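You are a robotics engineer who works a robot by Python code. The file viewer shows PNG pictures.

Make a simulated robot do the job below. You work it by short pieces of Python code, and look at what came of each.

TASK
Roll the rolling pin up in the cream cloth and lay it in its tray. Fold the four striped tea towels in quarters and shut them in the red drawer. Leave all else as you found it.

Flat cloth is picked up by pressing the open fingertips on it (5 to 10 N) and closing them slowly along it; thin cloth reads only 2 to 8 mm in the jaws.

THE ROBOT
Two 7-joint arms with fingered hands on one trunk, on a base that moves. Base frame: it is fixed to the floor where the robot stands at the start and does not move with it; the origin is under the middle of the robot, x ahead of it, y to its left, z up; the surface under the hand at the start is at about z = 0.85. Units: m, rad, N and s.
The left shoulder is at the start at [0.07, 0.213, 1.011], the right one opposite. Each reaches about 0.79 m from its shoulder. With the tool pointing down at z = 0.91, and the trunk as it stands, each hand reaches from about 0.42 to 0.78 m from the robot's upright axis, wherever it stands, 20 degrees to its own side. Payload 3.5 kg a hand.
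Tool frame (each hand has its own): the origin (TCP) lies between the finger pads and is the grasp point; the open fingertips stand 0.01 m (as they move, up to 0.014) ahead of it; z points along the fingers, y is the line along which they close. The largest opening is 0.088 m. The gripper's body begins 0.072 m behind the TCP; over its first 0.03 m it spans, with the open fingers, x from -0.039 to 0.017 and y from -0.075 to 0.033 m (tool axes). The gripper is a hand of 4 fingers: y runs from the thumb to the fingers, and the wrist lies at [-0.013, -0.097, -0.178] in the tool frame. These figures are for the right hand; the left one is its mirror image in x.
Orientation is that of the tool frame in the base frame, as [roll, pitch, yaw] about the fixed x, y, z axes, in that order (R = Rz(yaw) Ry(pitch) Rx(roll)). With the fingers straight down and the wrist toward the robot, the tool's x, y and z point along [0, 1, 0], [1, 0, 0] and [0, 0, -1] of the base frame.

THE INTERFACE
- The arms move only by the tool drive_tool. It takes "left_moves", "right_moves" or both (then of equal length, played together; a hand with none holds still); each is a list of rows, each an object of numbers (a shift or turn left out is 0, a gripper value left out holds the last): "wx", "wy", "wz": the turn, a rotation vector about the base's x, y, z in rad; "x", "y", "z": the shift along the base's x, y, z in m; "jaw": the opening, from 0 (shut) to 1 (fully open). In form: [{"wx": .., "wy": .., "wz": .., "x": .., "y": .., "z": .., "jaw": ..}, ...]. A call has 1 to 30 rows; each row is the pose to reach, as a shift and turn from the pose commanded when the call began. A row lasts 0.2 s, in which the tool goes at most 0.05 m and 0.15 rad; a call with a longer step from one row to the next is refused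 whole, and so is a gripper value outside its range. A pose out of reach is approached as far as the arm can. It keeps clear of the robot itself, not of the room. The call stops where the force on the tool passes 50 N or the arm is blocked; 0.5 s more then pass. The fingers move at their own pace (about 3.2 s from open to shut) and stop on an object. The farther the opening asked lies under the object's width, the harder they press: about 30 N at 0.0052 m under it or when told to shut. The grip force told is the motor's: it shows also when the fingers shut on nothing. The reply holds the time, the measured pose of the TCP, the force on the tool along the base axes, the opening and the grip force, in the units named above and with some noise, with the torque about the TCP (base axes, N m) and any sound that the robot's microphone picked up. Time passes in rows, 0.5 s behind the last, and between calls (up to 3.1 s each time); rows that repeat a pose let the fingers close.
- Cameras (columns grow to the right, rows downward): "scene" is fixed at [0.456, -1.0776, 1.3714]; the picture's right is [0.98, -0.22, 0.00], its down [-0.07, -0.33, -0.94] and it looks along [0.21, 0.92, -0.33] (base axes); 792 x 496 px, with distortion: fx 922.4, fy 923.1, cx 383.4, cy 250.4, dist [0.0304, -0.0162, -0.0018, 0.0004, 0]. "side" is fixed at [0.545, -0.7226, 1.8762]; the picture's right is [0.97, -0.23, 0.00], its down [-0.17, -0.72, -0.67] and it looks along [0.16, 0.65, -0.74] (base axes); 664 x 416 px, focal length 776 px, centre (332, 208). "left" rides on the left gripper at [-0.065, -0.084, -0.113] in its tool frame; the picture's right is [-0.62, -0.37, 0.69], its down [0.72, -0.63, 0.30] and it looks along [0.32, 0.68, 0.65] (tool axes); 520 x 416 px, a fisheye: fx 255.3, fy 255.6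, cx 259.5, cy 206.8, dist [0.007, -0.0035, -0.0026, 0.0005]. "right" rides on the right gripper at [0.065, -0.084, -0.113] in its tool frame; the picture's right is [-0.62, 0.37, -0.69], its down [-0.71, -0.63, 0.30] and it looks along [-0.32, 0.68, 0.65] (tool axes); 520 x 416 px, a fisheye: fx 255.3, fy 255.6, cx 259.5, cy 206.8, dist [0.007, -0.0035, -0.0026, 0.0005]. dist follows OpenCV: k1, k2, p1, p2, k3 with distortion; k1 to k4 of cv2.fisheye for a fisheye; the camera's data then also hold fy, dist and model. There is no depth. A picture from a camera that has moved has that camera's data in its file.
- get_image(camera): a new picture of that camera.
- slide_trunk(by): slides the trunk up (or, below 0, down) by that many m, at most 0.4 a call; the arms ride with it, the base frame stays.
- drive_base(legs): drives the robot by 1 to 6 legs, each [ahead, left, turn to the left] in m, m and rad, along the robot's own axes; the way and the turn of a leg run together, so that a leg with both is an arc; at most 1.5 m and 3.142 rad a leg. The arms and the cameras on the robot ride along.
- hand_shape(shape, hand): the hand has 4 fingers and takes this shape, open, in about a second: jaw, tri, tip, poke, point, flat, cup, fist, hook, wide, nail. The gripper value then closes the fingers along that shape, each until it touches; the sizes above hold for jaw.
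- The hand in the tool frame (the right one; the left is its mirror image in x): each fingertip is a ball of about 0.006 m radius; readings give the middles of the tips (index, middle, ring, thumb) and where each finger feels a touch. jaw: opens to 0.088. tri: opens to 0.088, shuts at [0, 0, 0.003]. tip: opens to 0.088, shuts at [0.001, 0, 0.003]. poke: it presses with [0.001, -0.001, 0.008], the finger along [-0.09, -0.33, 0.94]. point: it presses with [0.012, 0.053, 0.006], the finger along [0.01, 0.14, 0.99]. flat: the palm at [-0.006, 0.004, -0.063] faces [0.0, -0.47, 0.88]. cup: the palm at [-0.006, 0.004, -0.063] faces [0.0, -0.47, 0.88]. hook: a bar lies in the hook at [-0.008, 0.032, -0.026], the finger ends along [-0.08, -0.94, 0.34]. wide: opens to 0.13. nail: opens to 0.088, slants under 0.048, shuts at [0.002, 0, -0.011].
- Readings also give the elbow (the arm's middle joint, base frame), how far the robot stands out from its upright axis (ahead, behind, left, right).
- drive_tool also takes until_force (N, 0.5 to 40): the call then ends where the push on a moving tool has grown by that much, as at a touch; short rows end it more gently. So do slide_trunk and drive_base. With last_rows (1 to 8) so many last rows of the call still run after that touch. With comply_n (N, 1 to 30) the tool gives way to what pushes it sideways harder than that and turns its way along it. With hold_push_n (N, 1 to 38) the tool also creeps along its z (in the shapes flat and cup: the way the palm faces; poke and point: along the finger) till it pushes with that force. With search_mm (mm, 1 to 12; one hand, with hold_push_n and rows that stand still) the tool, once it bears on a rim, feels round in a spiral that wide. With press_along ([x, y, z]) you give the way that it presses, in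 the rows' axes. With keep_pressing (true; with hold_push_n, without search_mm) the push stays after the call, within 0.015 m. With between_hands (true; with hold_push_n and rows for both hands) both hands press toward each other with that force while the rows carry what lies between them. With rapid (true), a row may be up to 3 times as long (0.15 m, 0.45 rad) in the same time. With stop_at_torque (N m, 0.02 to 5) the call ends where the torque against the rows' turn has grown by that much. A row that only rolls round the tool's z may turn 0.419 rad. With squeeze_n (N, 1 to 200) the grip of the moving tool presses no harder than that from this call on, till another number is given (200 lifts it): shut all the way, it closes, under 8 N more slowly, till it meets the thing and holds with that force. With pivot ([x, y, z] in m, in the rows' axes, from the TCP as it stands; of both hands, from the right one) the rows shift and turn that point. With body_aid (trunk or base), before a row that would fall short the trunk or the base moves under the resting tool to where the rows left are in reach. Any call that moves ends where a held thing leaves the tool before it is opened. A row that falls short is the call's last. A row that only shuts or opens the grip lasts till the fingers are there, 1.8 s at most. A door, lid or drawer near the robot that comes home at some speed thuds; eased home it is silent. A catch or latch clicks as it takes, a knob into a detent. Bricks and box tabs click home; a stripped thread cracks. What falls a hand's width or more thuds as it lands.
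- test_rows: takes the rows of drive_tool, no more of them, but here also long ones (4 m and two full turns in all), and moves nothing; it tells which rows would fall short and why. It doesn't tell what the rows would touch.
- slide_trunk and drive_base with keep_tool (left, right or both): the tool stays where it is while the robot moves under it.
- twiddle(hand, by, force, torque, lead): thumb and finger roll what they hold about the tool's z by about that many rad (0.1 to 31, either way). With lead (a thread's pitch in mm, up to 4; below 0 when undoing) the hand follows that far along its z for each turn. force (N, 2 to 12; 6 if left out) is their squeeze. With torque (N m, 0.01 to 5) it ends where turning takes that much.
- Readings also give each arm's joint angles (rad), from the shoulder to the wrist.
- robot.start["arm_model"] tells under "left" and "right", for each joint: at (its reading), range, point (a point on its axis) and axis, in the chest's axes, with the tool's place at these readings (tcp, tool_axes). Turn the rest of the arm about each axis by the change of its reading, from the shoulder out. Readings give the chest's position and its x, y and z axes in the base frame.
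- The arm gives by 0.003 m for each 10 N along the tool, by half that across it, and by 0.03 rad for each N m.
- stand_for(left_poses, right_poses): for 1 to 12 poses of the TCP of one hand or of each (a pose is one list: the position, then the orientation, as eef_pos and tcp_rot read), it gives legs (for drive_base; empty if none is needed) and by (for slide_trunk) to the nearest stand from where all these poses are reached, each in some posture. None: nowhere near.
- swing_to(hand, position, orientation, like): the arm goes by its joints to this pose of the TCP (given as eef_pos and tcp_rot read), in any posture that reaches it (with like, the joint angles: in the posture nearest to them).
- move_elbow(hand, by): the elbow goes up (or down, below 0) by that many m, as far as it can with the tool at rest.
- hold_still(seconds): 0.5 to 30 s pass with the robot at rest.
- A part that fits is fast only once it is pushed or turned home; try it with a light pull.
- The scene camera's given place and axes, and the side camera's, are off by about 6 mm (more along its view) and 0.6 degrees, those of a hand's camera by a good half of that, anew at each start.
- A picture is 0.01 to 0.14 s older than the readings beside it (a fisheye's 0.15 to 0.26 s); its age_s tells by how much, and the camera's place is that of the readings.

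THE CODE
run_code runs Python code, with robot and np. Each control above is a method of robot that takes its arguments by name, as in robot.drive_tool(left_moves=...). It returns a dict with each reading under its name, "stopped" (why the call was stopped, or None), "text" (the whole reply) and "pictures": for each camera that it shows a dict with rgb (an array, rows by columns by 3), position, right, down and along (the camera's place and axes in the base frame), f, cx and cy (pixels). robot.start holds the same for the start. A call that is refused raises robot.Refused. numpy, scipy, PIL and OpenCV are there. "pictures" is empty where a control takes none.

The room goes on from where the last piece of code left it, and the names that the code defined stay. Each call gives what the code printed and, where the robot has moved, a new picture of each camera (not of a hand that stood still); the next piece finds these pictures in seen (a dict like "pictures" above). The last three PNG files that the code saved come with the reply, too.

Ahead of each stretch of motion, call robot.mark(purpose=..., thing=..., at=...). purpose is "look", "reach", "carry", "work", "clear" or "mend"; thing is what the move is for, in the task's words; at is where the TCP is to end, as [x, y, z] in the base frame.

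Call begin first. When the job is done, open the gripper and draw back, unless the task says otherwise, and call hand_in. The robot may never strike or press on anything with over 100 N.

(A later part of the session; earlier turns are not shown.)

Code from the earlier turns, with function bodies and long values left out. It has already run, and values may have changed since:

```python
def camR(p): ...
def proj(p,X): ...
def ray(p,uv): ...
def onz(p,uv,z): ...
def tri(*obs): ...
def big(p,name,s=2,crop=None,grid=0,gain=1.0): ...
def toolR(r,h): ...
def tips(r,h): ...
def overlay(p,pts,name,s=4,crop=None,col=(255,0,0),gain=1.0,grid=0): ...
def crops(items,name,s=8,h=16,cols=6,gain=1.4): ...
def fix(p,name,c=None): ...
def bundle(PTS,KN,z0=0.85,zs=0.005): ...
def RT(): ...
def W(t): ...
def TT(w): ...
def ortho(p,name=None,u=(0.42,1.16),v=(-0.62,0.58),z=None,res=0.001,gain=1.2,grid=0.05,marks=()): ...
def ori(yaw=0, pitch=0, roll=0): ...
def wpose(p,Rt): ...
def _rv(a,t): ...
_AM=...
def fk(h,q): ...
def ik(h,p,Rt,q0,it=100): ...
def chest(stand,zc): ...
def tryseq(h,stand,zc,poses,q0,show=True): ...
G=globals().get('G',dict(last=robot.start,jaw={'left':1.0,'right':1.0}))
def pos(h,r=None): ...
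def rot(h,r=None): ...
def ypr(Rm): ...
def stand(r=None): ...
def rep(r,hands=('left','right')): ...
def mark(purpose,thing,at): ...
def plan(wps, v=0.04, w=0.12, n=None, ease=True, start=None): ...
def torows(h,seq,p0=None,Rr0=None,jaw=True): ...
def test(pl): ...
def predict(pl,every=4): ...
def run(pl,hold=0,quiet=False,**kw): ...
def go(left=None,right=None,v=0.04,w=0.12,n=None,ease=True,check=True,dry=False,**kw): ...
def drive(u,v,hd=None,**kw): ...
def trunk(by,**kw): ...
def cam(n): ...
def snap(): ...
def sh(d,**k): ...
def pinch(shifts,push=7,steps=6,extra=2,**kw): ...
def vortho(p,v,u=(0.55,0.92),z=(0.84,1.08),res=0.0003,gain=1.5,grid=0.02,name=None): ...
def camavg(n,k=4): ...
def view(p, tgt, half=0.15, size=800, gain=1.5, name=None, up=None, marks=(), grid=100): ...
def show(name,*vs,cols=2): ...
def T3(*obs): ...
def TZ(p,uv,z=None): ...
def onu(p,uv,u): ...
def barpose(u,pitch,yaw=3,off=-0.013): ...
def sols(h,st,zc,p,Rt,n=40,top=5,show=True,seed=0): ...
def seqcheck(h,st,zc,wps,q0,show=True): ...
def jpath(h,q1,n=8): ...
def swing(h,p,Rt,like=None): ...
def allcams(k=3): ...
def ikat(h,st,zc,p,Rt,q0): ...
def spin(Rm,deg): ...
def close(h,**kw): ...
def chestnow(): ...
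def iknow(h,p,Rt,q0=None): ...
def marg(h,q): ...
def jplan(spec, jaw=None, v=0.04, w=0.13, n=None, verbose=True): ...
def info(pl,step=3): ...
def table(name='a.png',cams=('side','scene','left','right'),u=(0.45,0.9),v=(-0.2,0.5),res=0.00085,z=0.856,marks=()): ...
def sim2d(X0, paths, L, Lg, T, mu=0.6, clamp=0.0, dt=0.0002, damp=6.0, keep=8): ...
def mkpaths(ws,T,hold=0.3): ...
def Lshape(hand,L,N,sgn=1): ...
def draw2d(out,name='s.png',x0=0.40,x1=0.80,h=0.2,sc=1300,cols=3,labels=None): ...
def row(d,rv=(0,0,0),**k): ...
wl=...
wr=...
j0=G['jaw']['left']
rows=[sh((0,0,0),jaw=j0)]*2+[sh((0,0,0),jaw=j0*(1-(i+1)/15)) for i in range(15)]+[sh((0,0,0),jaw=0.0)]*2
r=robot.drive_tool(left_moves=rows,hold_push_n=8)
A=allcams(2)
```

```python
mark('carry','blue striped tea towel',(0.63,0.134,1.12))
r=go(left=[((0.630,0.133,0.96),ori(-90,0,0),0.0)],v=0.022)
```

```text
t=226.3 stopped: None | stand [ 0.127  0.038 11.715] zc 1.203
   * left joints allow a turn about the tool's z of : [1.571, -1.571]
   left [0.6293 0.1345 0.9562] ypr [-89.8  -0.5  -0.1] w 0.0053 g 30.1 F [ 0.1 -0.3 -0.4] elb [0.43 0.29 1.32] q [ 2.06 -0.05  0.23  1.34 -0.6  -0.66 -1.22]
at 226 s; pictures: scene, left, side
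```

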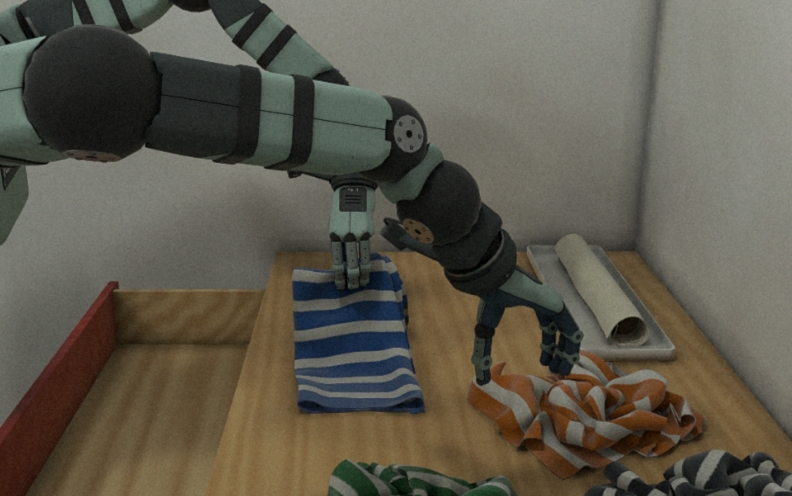

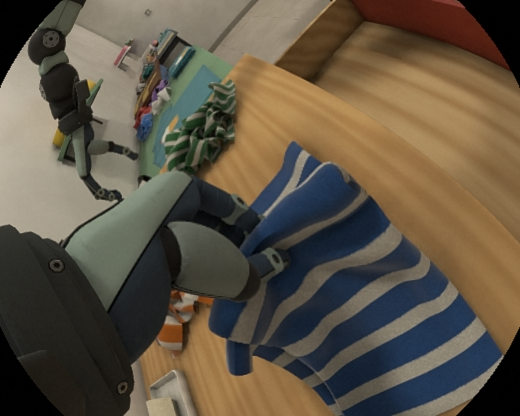

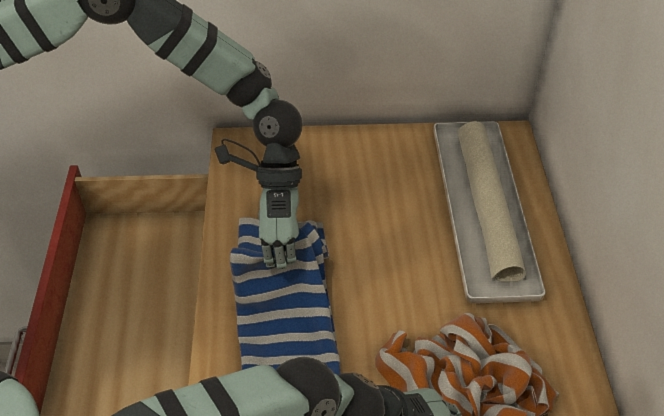

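```python
wl=[((0.62,0.14,1.06),ori(-90,0,0),0.0),((0.56,0.19,1.105),ori(-90,0,0),0.0),((0.43,0.30,1.09),ori(-90,0,0),0.0),((0.378,0.35,1.03),ori(-90,0,0),0.0),((0.372,0.36,0.975),ori(-90,0,0),0.0)]
pl=go(left=wl,v=0.028,dry=True)
pl2=go(left=wl+[((0.372,0.31,0.92),ori(-90,0,0),0.0),((0.372,0.14,0.758),ori(-90,0,0),0.0)],v=0.028,dry=True)
print(G['last']['text'][-900:])
```

```text
20 rows ['every row is in reach']
  predict left max err 0.0002 elbow max v 0.403 end [0.3  0.4  1.42] q [ 2.57  0.34 -0.56  2.24 -0.6  -0.68 -2.14]
31 rows ['every row is in reach']
  predict left max err 0.0002 elbow max v 0.407 end [0.44 0.33 1.2 ] q [ 1.67  0.04  0.14  2.05 -0.49  0.2  -1.93]
06, -0.0017, -0.0001]]
left_joint angles: [2.063, -0.049, 0.227, 1.344, -0.599, -0.661, -1.223]
left_elbow: [0.4761, 0.2019, 1.318]
right_eef_pos: [0.749, -0.3334, 0.9849]
right_tcp_rot: [3.135, 0.002, 1.808]
right_contact_force: [-0.4, 0.7, -0.4]
right_ft_torque: [-0.07, -0.07, -0.06]
right_width: 0.0617
right_grip_force: 0.1
right_shape: jaw
right_fingertips: [[0.0056, 0.0372, 0.0022], [-0.0087, 0.0367, 0.0023], [-0.0233, 0.0376, -0.0008], [-0.0005, -0.0369, 0.0027]]
right_joint angles: [1.988, 0.897, 0.908, 1.384, 0.649, -0.122, -1.223]
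right_elbow: [0.3929, -0.4189, 1.269]
left joints allow a turn about the tool's z of: [1.571, -1.571]
trunk travel left (down, up): [-0.766, 0.074]
robot x, y, heading: [0.1321, 0.0113, 0.002]
stands out: [0.68, 0.26, 0.27, 0.5]
chest position: [0.1371, 0.0095, 1.2031]
chest axes: [[1.0, -0.0028, -0.0039], [0.0028, 1.0, 0.0013], [0.0039, -0.0013, 1.0]]
at 226 s; pictures: scene, side
```

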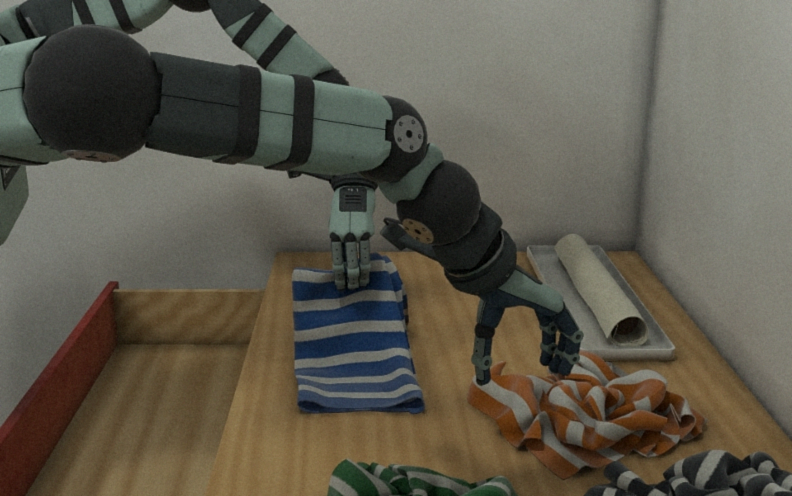

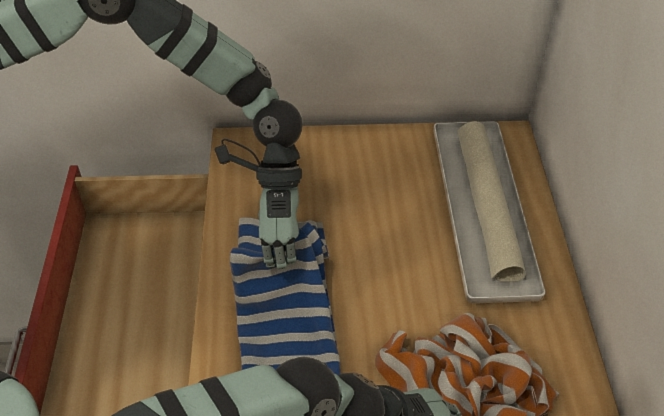

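```python
mark('carry','blue striped tea towel',(0.372,0.36,0.975))
r=run(pl)
```

```text
t=231.3 stopped: None | stand [ 0.127  0.038 11.715] zc 1.202
   * left joints allow a turn about the tool's z of : [1.222, -0.698]
   left [0.3722 0.361  0.9752] ypr [-90.1  -0.2  -0.2] w 0.0053 g 30.0 F [-0.4 -0.4 -0.4] elb [0.29 0.4  1.42] q [ 2.58  0.34 -0.56  2.24 -0.59 -0.68 -2.14]
at 232 s; pictures: scene, left, side
```

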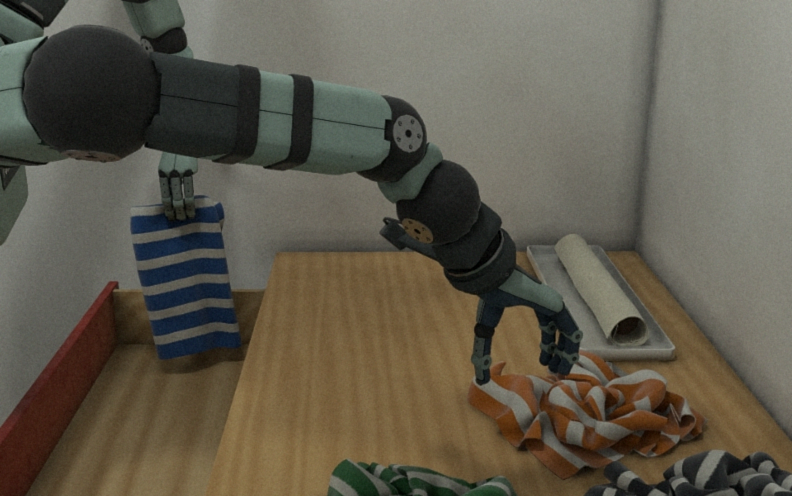

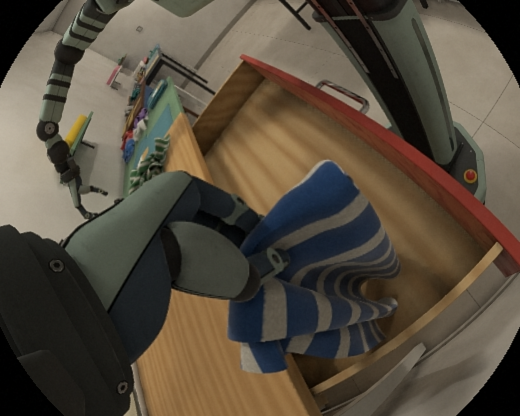

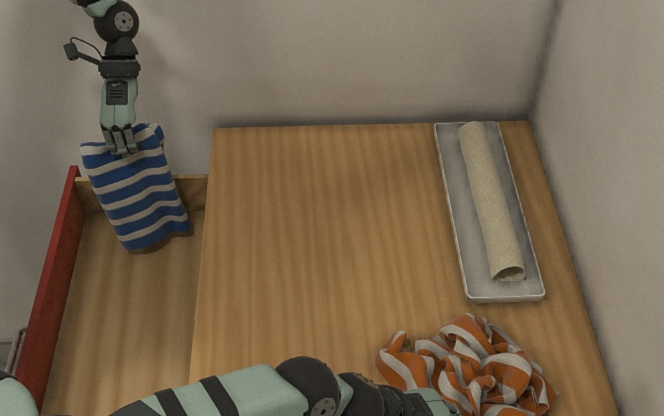

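```python
A=allcams(2)
show('c.png',view(A['side'],(0.372,0.36,0.86),0.18),view(A['scene'],(0.372,0.36,0.86),0.18),view(A['left'],(0.372,0.36,0.88),0.14),view(A['right'],(0.92,-0.05,0.87),0.18))
```

```text
at 233 s; pictures: c.png
```

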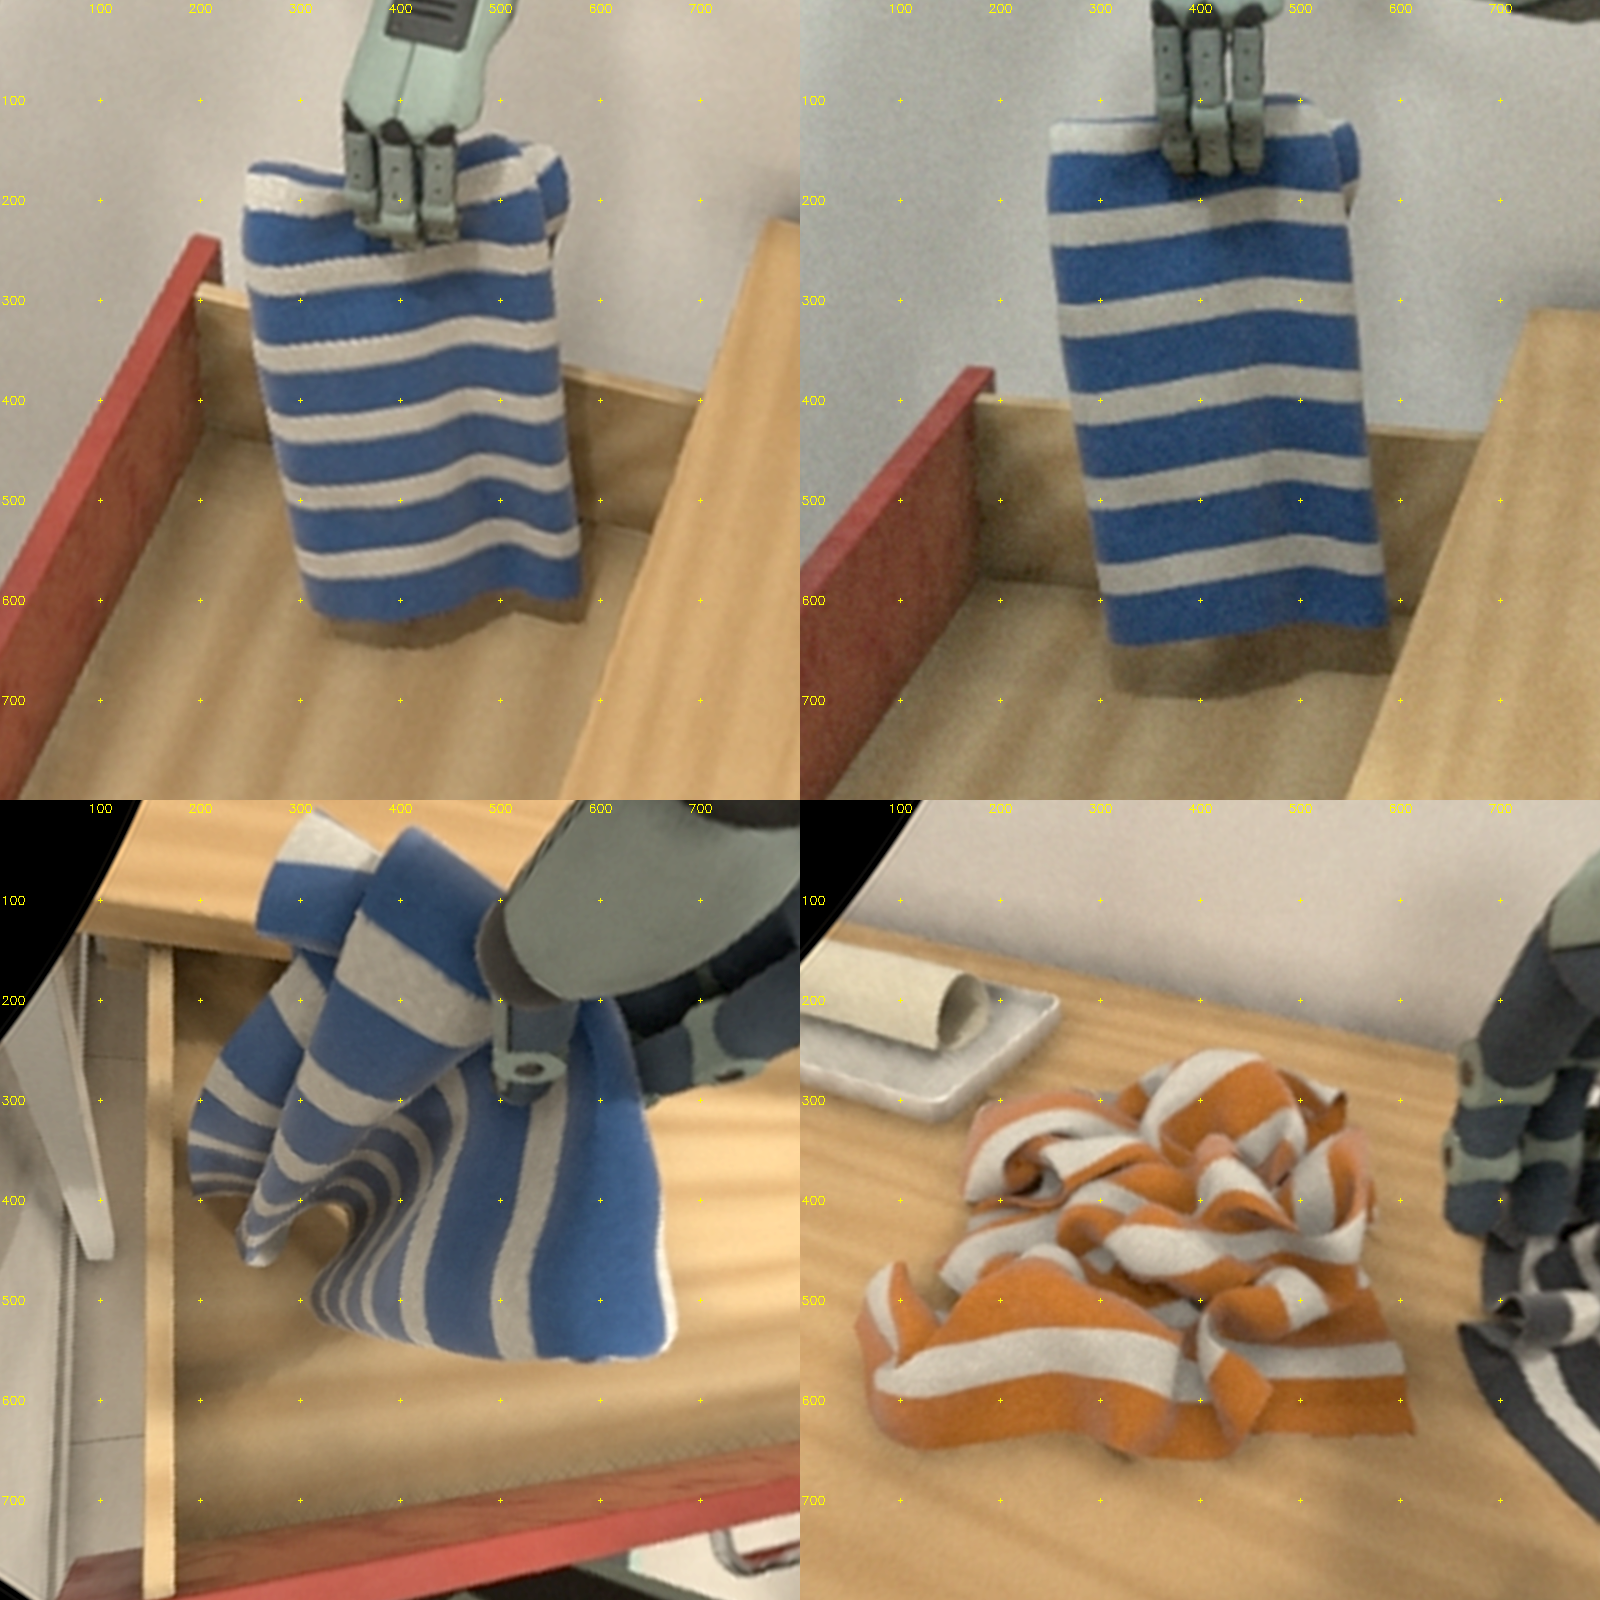

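```python
print(pos('left'),pos('right'),G['jaw'])
A=allcams(2)
vs=view(A['side'],(0.372,0.36,0.86),0.18); vc=view(A['scene'],(0.372,0.36,0.86),0.18)
print(T3((vs,(312,612)),(vc,(312,644))),T3((vs,(578,598)),(vc,(585,625))),T3((vs,(250,165)),(vc,(250,122))))
show('c.png',vs,vc)
wl=[((0.366,0.352,0.958),ori(-90,0,0),0.0),((0.362,0.305,0.925),ori(-90,0,0),0.0),((0.362,0.23,0.85),ori(-90,0,0),0.0),((0.362,0.175,0.79),ori(-90,0,0),0.0),((0.362,0.145,0.768),ori(-90,0,0),0.0)]
pl=go(left=wl,v=0.02,dry=True)
```

```text
[0.37220977 0.36101685 0.9752    ] [ 0.80056027 -0.17510141  0.9851    ] {'left': 0.0, 'right': 0.7}
(array([0.3436, 0.3115, 0.758 ]), [0.0013, 0.0013]) (array([0.4596, 0.3577, 0.7581]), [0.0006, 0.0006]) (array([0.3066, 0.3543, 0.9869]), [0.0005, 0.0005])
17 rows ['every row is in reach']
  predict left max err 0.0000 elbow max v 0.408 end [0.44 0.33 1.21] q [ 1.7   0.06  0.13  2.11 -0.5   0.22 -1.96]
at 233 s; pictures: scene, side, c.png
```

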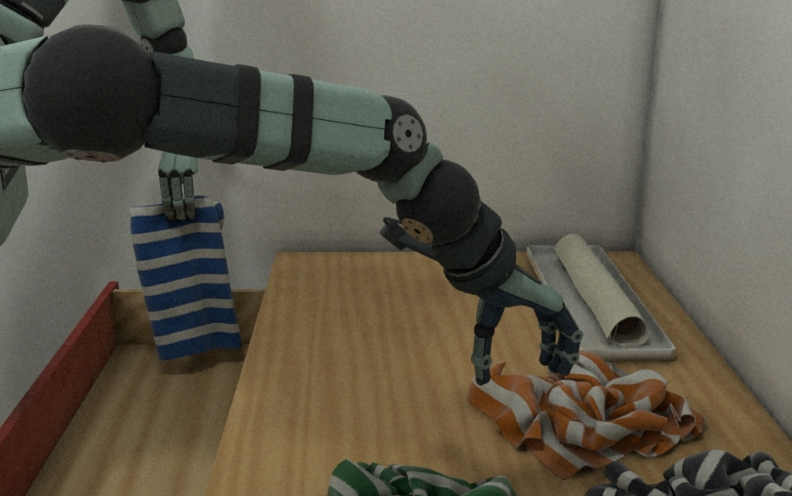

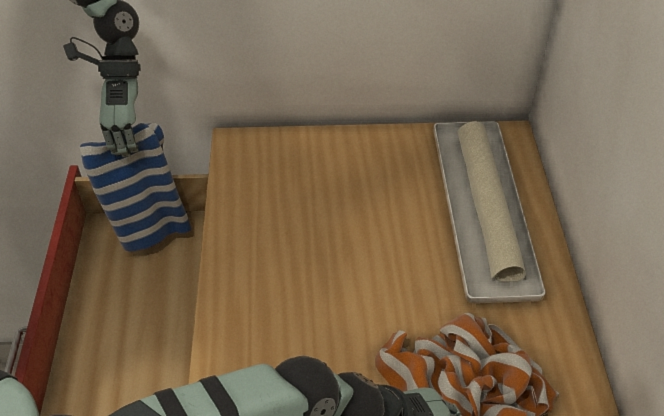

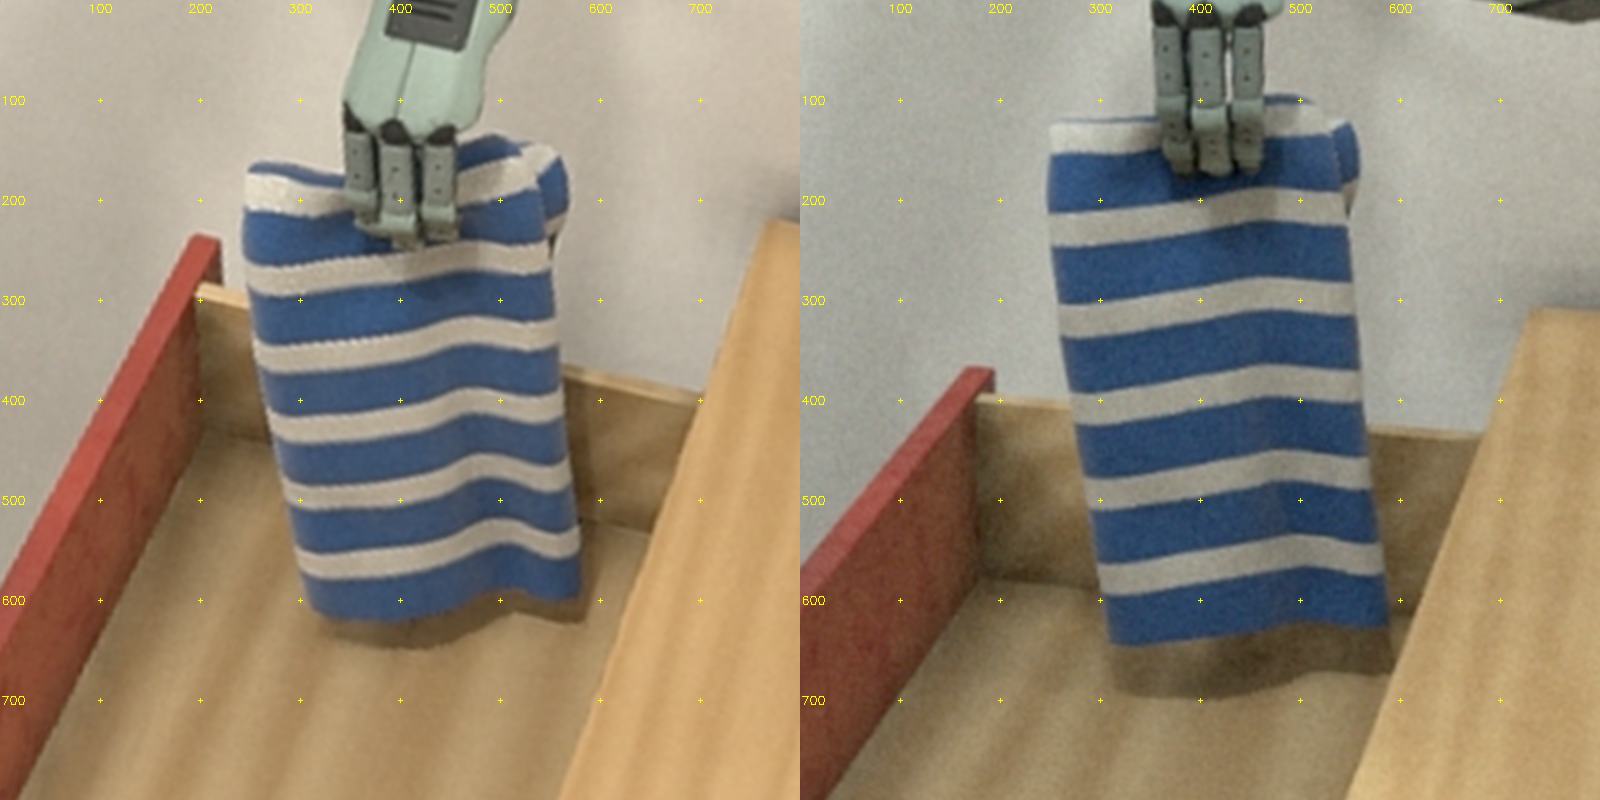

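```python
wl=[((0.364,0.348,0.952),ori(-90,0,0),0.0),((0.360,0.28,0.932),ori(-90,0,0),0.0),((0.360,0.215,0.872),ori(-90,0,0),0.0),((0.360,0.158,0.805),ori(-90,0,0),0.0),((0.360,0.122,0.772),ori(-90,0,0),0.0)]
mark('carry','blue striped tea towel',(0.360,0.122,0.772))
r=go(left=wl,v=0.02)
```

```text
t=238.0 stopped: None | stand [ 0.127  0.038 11.715] zc 1.202
   * left joints allow a turn about the tool's z of : [1.047, -2.094]
   left [0.3603 0.1217 0.7719] ypr [-90.1   0.2   0.1] w 0.0053 g 29.5 F [-0.1 -0.4 -0.4] elb [0.45 0.31 1.21] q [ 1.7  -0.01  0.16  2.13 -0.51  0.27 -1.91]
at 238 s; pictures: scene, left, side
```

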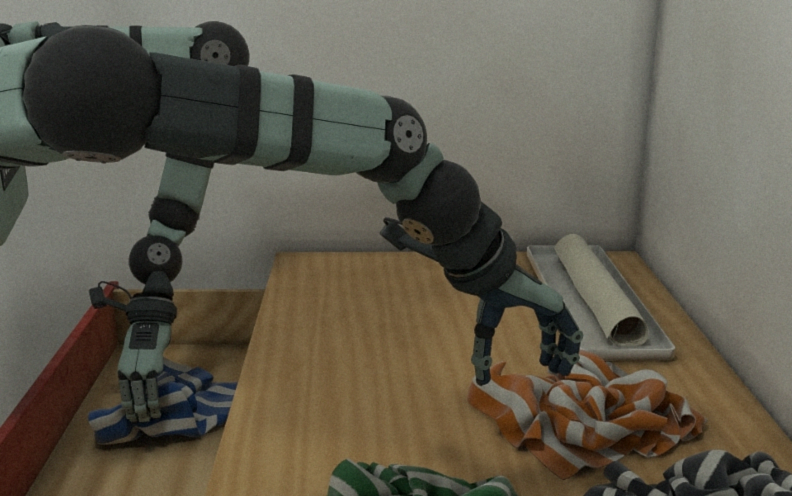

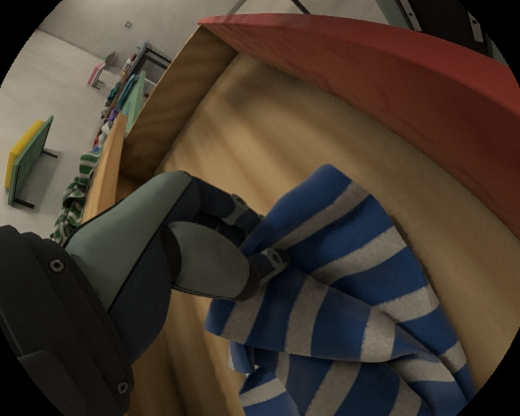

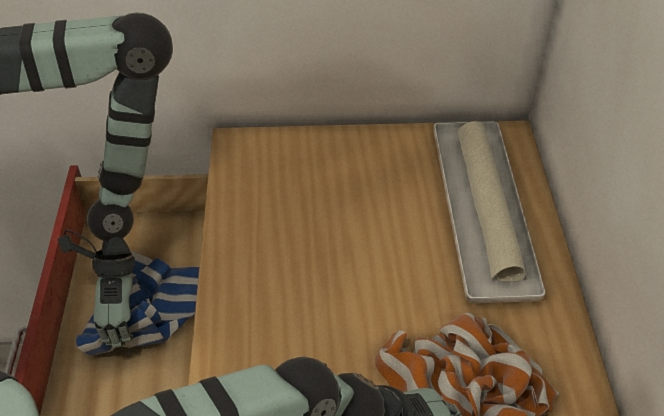

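```python
A=allcams(2)
show('c.png',view(A['side'],(0.372,0.23,0.74),0.18,gain=1.8),view(A['scene'],(0.372,0.23,0.75),0.18,gain=2.0))
```

```text
at 238 s; pictures: c.png
```

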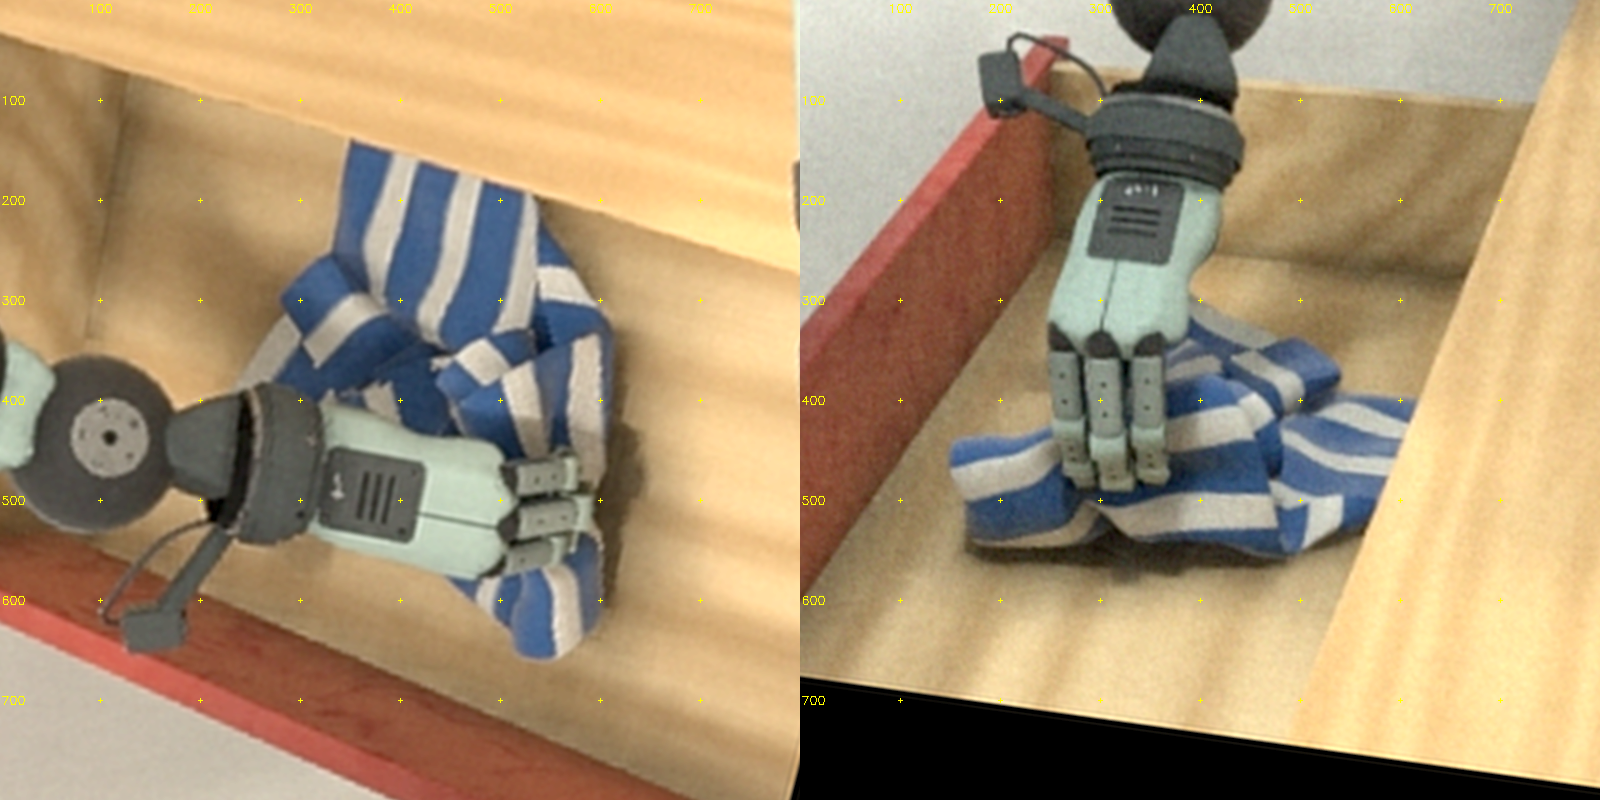

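```python
show('c.png',view(A['left'],(0.38,0.19,0.75),0.16,gain=2.2),view(A['side'],(0.39,0.2,0.74),0.13,gain=1.8))
big(A['left'],'b.png',2.2,gain=2.0)
table(cams=('side','scene','left'),u=(0.22,0.56),v=(0.0,0.45),res=0.0006,z=0.735)
```

```text
at 238 s; pictures: c.png, b.png, a.png
```

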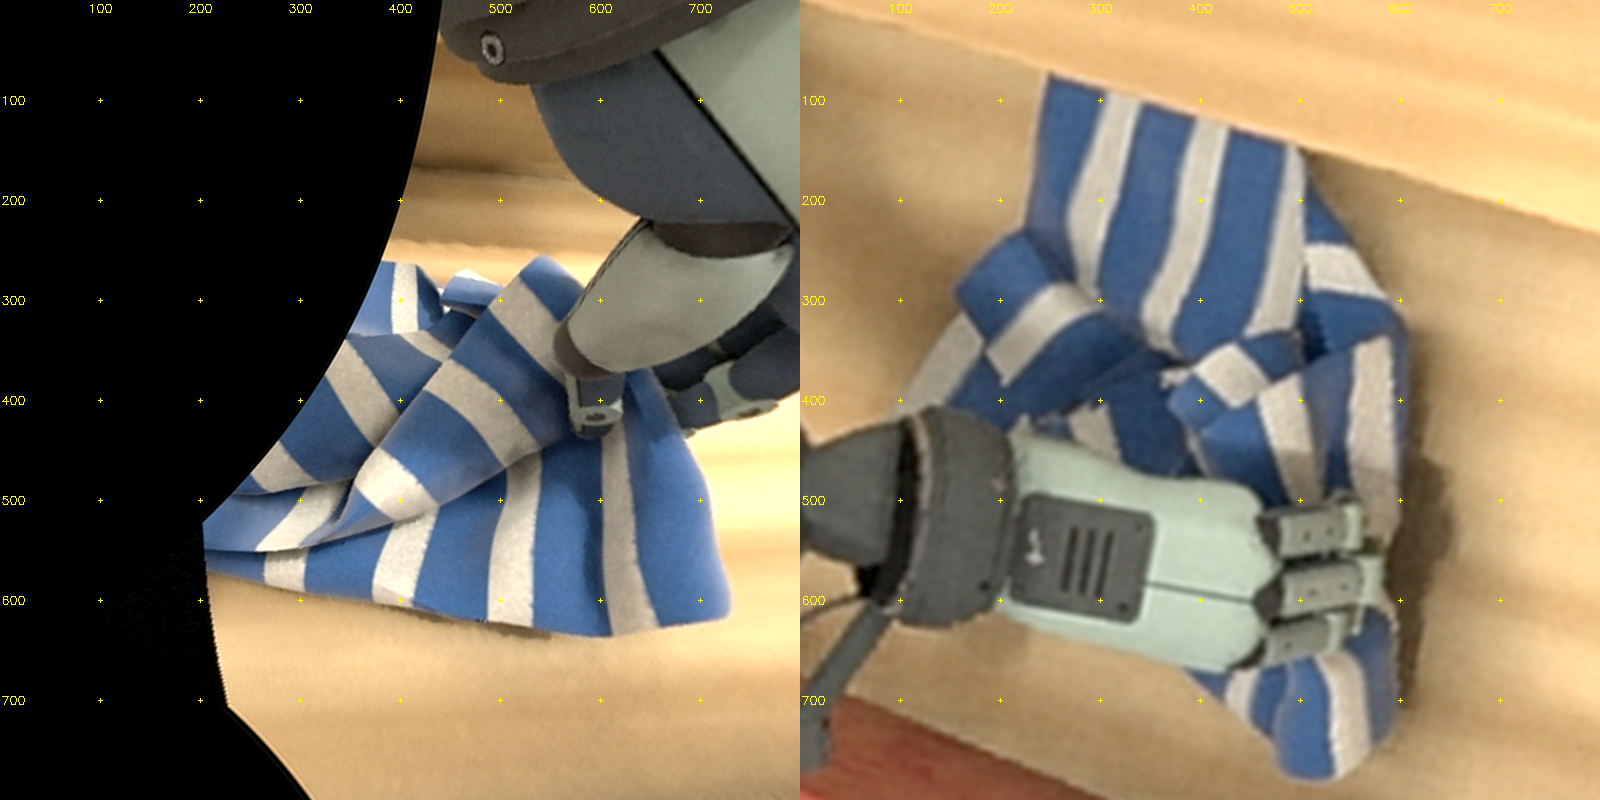

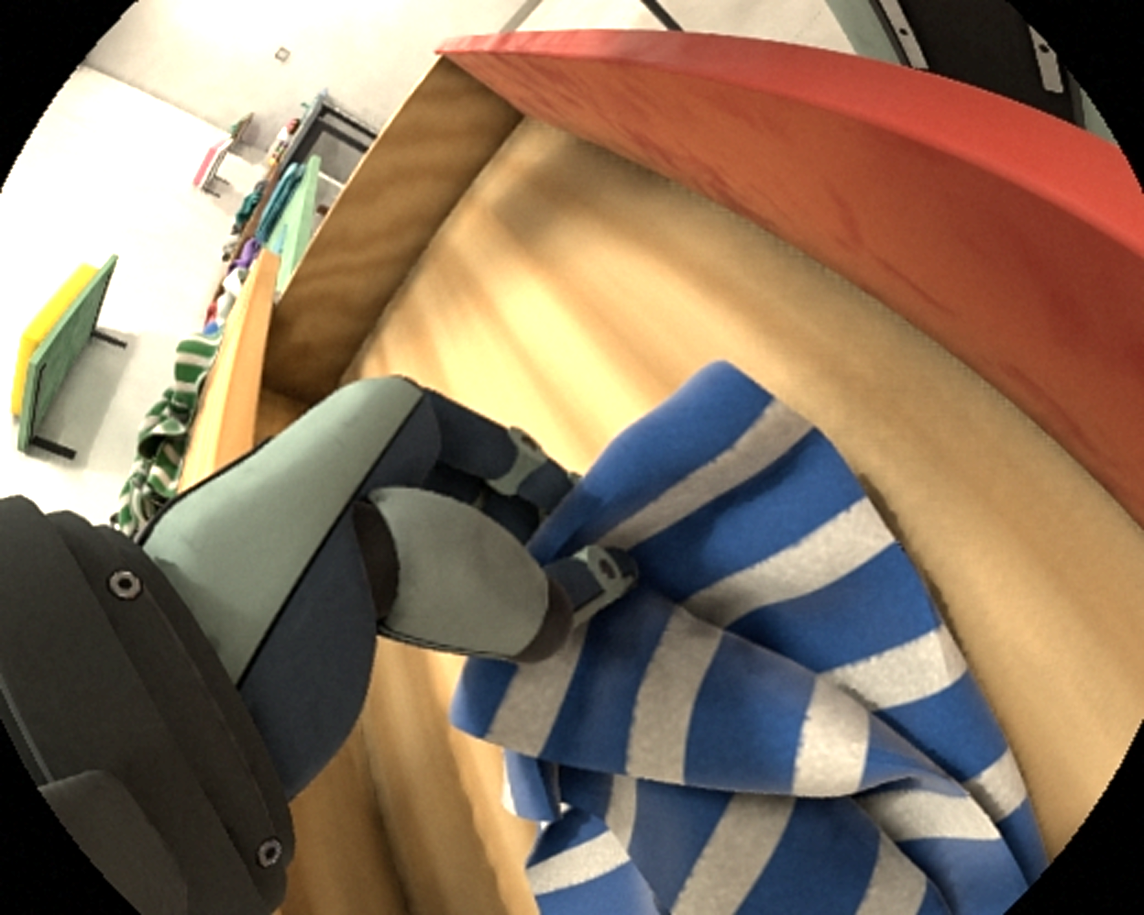

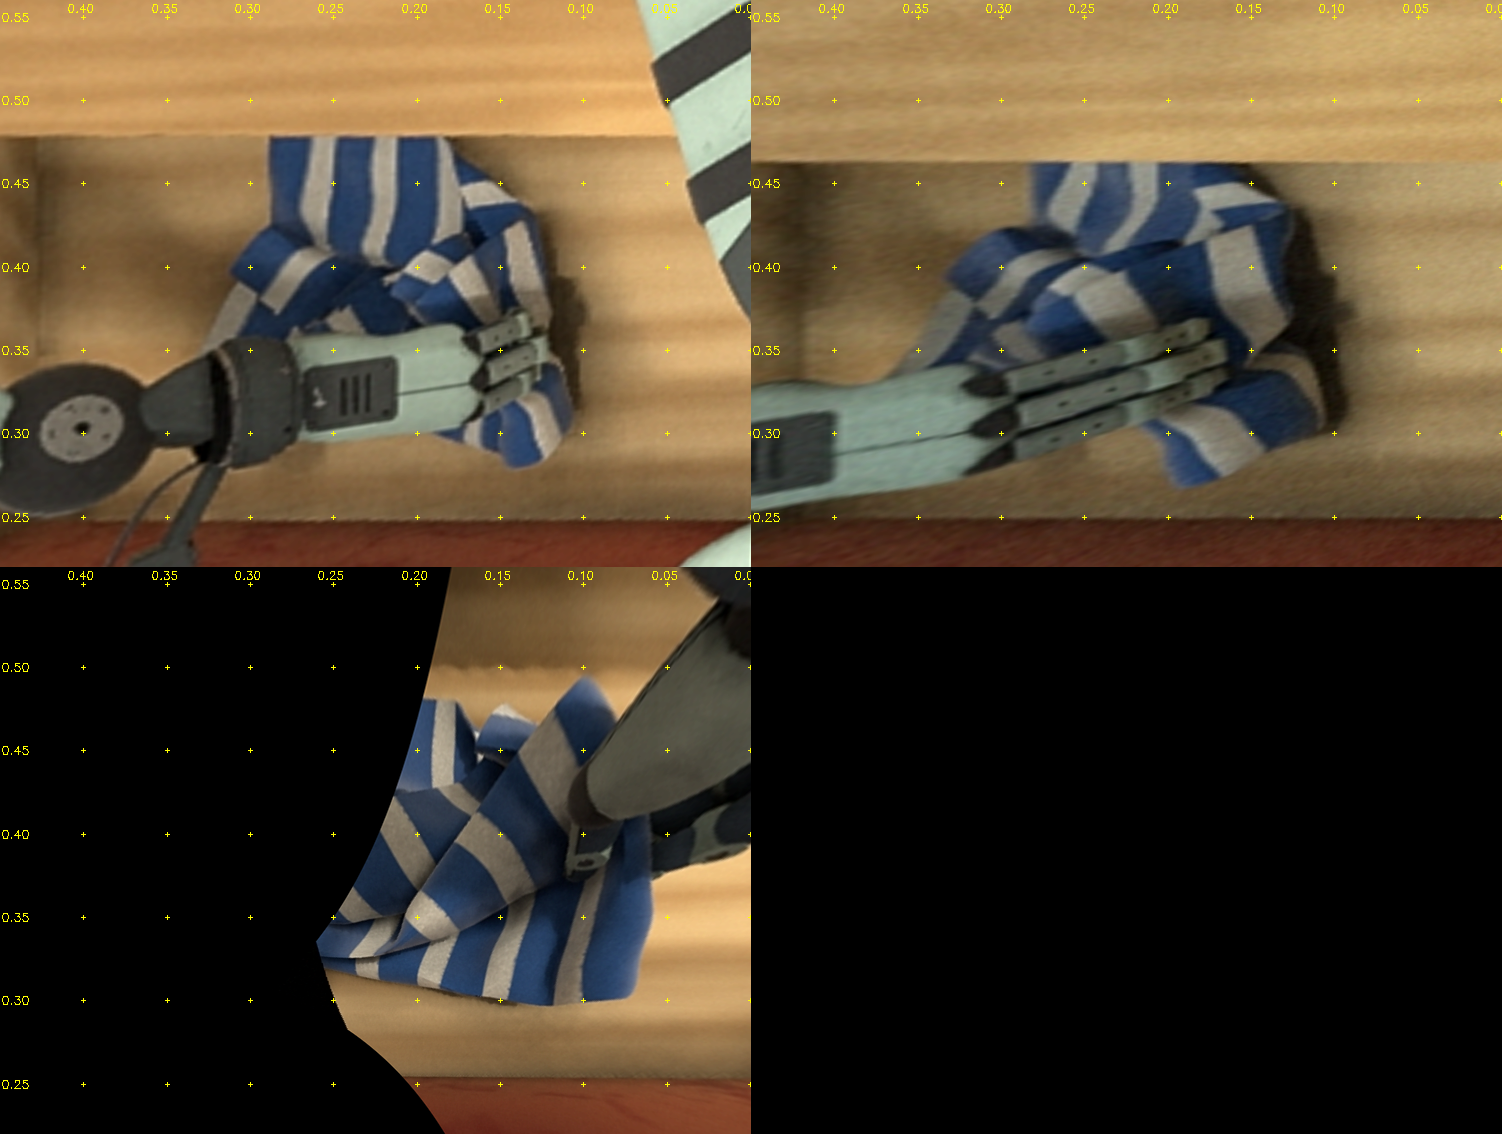

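```python
v1=view(A['left'],(0.38,0.19,0.75),0.16,gain=2.2); v2=view(A['side'],(0.39,0.2,0.74),0.13,gain=1.8); v3=view(A['scene'],(0.372,0.23,0.75),0.18,gain=2.0)
print('near end',T3((v2,(505,772)),(v3,(152,447))),T3((v1,(728,612)),(v3,(152,447))))
print('far outer',T3((v1,(542,258)),(v2,(372,402))),T3((v1,(542,258)),(v3,(425,378))))
print('rg',_AM['right']['rg'].T.round(2))
ql=G['last']['left_joint angles']; qr=G['last']['right_joint angles']
for st_ in ((0.0,0.10,5),(-0.05,0.10,5),(-0.05,0.12,12),(-0.10,0.12,8)):
  for zc in (1.2,1.1):
    print(st_,zc)
    seqcheck('left',st_,zc,[((0.36,0.122,0.772),ori(-90,0,0)),((0.415,0.135,0.765),ori(-80,0,0)),((0.42,0.07,0.99),ori(-90,0,0)),((0.42,0.2,0.92),ori(-90,0,0)),((0.42,0.36,0.765),ori(-90,0,0))],ql)
    seqcheck('right',st_,zc,[((0.45,-0.05,0.98),ori(70,0,0)),((0.305,0.11,0.87),ori(90,0,0)),((0.305,0.112,0.772),ori(90,0,0)),((0.31,0.07,0.99),ori(90,0,0)),((0.31,0.2,0.92),ori(90,0,0)),((0.31,0.36,0.765),ori(90,0,0))],qr)
```

```text
near end (array([0.2969, 0.107 , 0.7795]), [0.0011, 0.0011]) (array([0.2983, 0.1094, 0.7781]), [0.0032, 0.0032])
far outer (array([0.4009, 0.155 , 0.8097]), [0.0063, 0.0063]) (array([0.4024, 0.148 , 0.8039]), [0.0005, 0.0005])
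rg [[-1.15 -0.4  -2.57  0.03 -1.47 -2.01 -3.  ]
 [ 2.97  2.57  2.57  2.51  1.47  2.01  3.  ]]
(0.0, 0.1, 5) 1.2
   left (0.0, 0.1, 5) 1.2 err 0.0001 margin 0.33 (j2) elbow max v 0.46 end q [ 1.68  0.41  0.04  1.39 -0.56 -0.54 -1.82] [0.31 0.46 1.2 ]
   right (0.0, 0.1, 5) 1.2 err 0.0002 margin 0.06 (j4) elbow max v 0.04 end q [ 1.35 -0.33  0.94  1.25  0.33  0.12 -1.46] [0.34 0.04 1.13]
(0.0, 0.1, 5) 1.1
   left (0.0, 0.1, 5) 1.1 err 0.0002 margin 0.34 (j4) elbow max v 0.46 end q [ 2.03  0.42 -0.04  1.65 -0.52 -0.59 -1.8 ] [0.29 0.46 1.19]
   right (0.0, 0.1, 5) 1.1 err 0.0002 margin 0.06 (j4) elbow max v 0.03 end q [ 1.67 -0.3   1.04  1.51  0.4   0.09 -1.22] [0.35 0.03 1.11]
(-0.05, 0.1, 5) 1.2
   left (-0.05, 0.1, 5) 1.2 err 0.0002 margin 0.33 (j2) elbow max v 0.45 end q [ 1.58  0.39  0.14  1.11 -0.57 -0.69 -1.7 ] [0.26 0.45 1.17]
   right (-0.05, 0.1, 5) 1.2 err 0.0002 margin 0.07 (j2) elbow max v 0.04 end q [ 1.34 -0.33  0.94  1.07  0.33 -0.04 -1.53] [0.28 0.04 1.12]
(-0.05, 0.1, 5) 1.1
   left (-0.05, 0.1, 5) 1.1 err 0.0002 margin 0.35 (j2) elbow max v 0.46 end q [ 1.92  0.4   0.04  1.4  -0.55 -0.72 -1.68] [0.25 0.46 1.17]
   right (-0.05, 0.1, 5) 1.1 err 0.0002 margin 0.13 (j2) elbow max v 0.02 end q [ 1.64 -0.27  1.04  1.34  0.41 -0.05 -1.33] [0.3  0.02 1.1 ]
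(-0.05, 0.12, 12) 1.2
   left (-0.05, 0.12, 12) 1.2 err 0.0002 margin 0.19 (j2) elbow max v 0.46 end q [ 1.52  0.22  0.24  0.98 -0.5  -0.76 -1.67] [0.24 0.46 1.16]
   right (-0.05, 0.12, 12) 1.2 err 0.0002 margin 0.12 (j4) elbow max v 0.04 end q [ 1.39 -0.11  0.95  1.32  0.3   0.1  -1.5 ] [0.33 0.04 1.13]
(-0.05, 0.12, 12) 1.1
   left (-0.05, 0.12, 12) 1.1 err 0.0001 margin 0.23 (j2) elbow max v 0.47 end q [ 1.85  0.25  0.18  1.29 -0.49 -0.76 -1.63] [0.23 0.47 1.15]
   right (-0.05, 0.12, 12) 1.1 err 0.0002 margin 0.12 (j4) elbow max v 0.03 end q [ 1.67 -0.06  1.02  1.57  0.39  0.08 -1.3 ] [0.34 0.03 1.11]
(-0.1, 0.12, 8) 1.2
   left (-0.1, 0.12, 8) 1.2 err 0.0002 margin 0.22 (j2) elbow max v 0.44 end q [ 1.37  0.26  0.36  0.64 -0.5  -0.95 -1.61] [0.2  0.44 1.12]
   right (-0.1, 0.12, 8) 1.2 err 0.0001 margin 0.18 (j2) elbow max v 0.04 end q [ 1.35 -0.22  0.94  1.02  0.31 -0.14 -1.58] [0.25 0.04 1.12]
(-0.1, 0.12, 8) 1.1
   left (-0.1, 0.12, 8) 1.1 err 0.0002 margin 0.26 (j2) elbow max v 0.46 end q [ 1.75  0.3   0.23  1.04 -0.52 -0.88 -1.55] [0.21 0.46 1.12]
   right (-0.1, 0.12, 8) 1.1 err 0.0002 margin 0.26 (j2) elbow max v 0.02 end q [ 1.62 -0.14  1.03  1.3   0.4  -0.12 -1.42] [0.27 0.02 1.1 ]
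at 238 s; pictures: none, as the robot has not moved
```

```python
mark('mend','blue striped tea towel',(0.338,0.112,0.772))
r=drive(-0.07,0.10,8,keep_tool='left')
wl=[((0.37,0.122,0.774),ori(-90,0,-4),0.0),((0.385,0.122,0.778),ori(-90,0,-10),0.0),((0.385,0.122,0.778),ori(-90,0,-10),0.0)]
wr=[((0.47,-0.07,0.96),ori(55,0,0),0.6),((0.335,0.085,0.90),ori(88,0,-5),0.5),((0.332,0.11,0.83),ori(90,0,-5),0.5)]
pl=go(left=wl,right=wr,v=0.035,dry=True)
pl2=go(left=wl+wl[-1:],right=wr+[((0.336,0.11,0.772),ori(90,0,-5),0.5)],v=0.035,dry=True)
```

```text
t=243.0 stopped: None | stand [-0.068  0.102  7.761] zc 1.202
   left [0.3616 0.1216 0.7713] ypr [-90.    0.3  -0.1] w 0.0053 g 29.9 F [ 0.  -0.2  0.1] elb [0.27 0.32 1.2 ] q [ 1.67 -0.11  0.28  1.41 -0.39 -0.24 -1.47]
   right [ 0.5903 -0.1558  0.9843] ypr [21.6  0.3 -0.1] w 0.0617 g 0.0 F [-0.8  0.9 -0.2] elb [ 0.25 -0.29  1.27] q [ 1.99  0.9   0.91  1.38  0.65 -0.12 -1.22]
15 rows ['every row is in reach']
  predict left max err 0.0002 elbow max v 0.320 end [0.27 0.32 1.17] q [ 1.57 -0.1   0.34  1.1  -0.38 -0.6  -1.33]
  predict right max err 0.0001 elbow max v -0.209 end [ 0.31 -0.21  1.2 ] q [ 1.63  0.58  0.88  1.97  0.28  0.15 -1.84]
16 rows ['every row is in reach']
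  predict left max err 0.0002 elbow max v 0.320 end [0.27 0.32 1.17] q [ 1.57 -0.1   0.34  1.1  -0.38 -0.6  -1.33]
  predict right max err 0.0002 elbow max v -0.195 end [ 0.31 -0.19  1.16] q [ 1.48  0.53  0.85  1.81  0.18  0.13 -1.94]
at 243 s; pictures: scene, right, side
```

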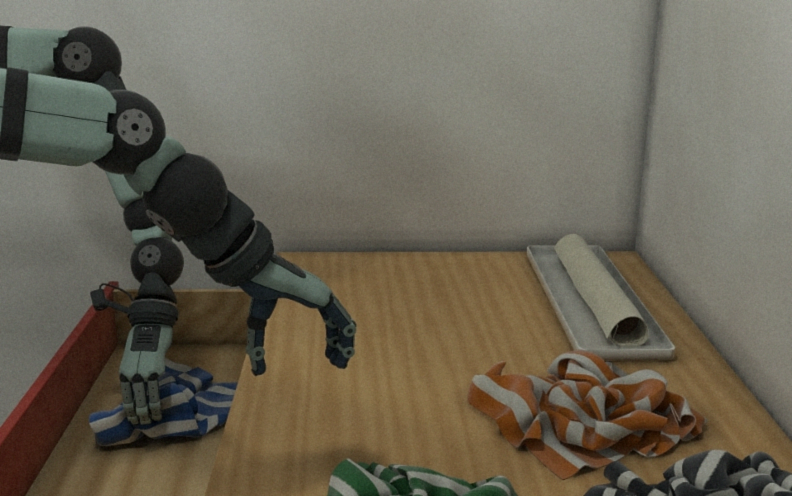

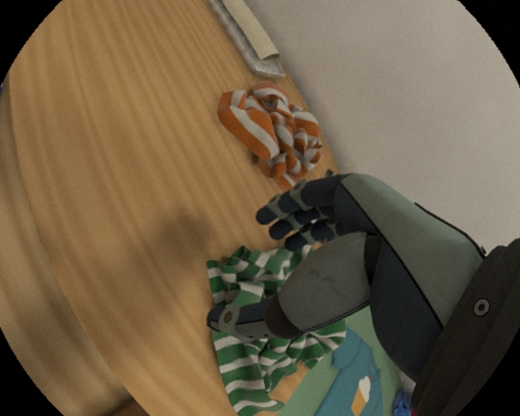

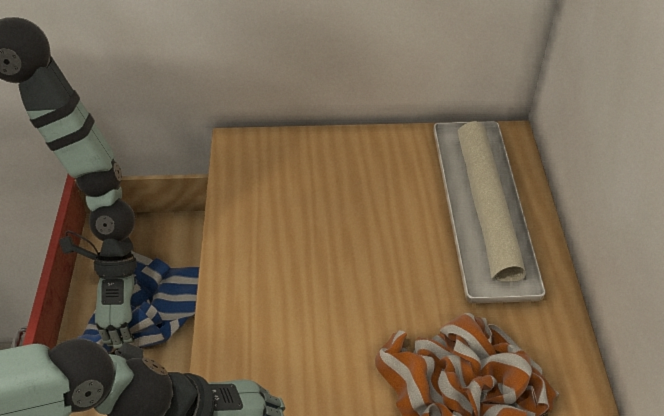

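```python
GA=camavg('right',3)
mark('mend','blue striped tea towel',(0.332,0.11,0.83))
r=run(pl)
```

```text
t=246.6 stopped: None | stand [-0.068  0.102  7.761] zc 1.203
   * left joints allow a turn about the tool's z of : [0.698, -1.047]
   * right joints allow a turn about the tool's z of : [1.047, -1.92]
   left [0.3844 0.1224 0.7782] ypr [-90.1   0.2  -9.8] w 0.005 g 30.1 F [ 0.  -0.6 -0.2] elb [0.27 0.32 1.18] q [ 1.58 -0.1   0.33  1.12 -0.38 -0.58 -1.33]
   right [0.3317 0.1109 0.8302] ypr [89.7  0.  -5.2] w 0.0439 g 0.0 F [-0.8  0.4 -0.5] elb [ 0.31 -0.21  1.2 ] q [ 1.64  0.58  0.87  1.98  0.27  0.16 -1.84]
at 247 s; pictures: scene, right, left, side
```

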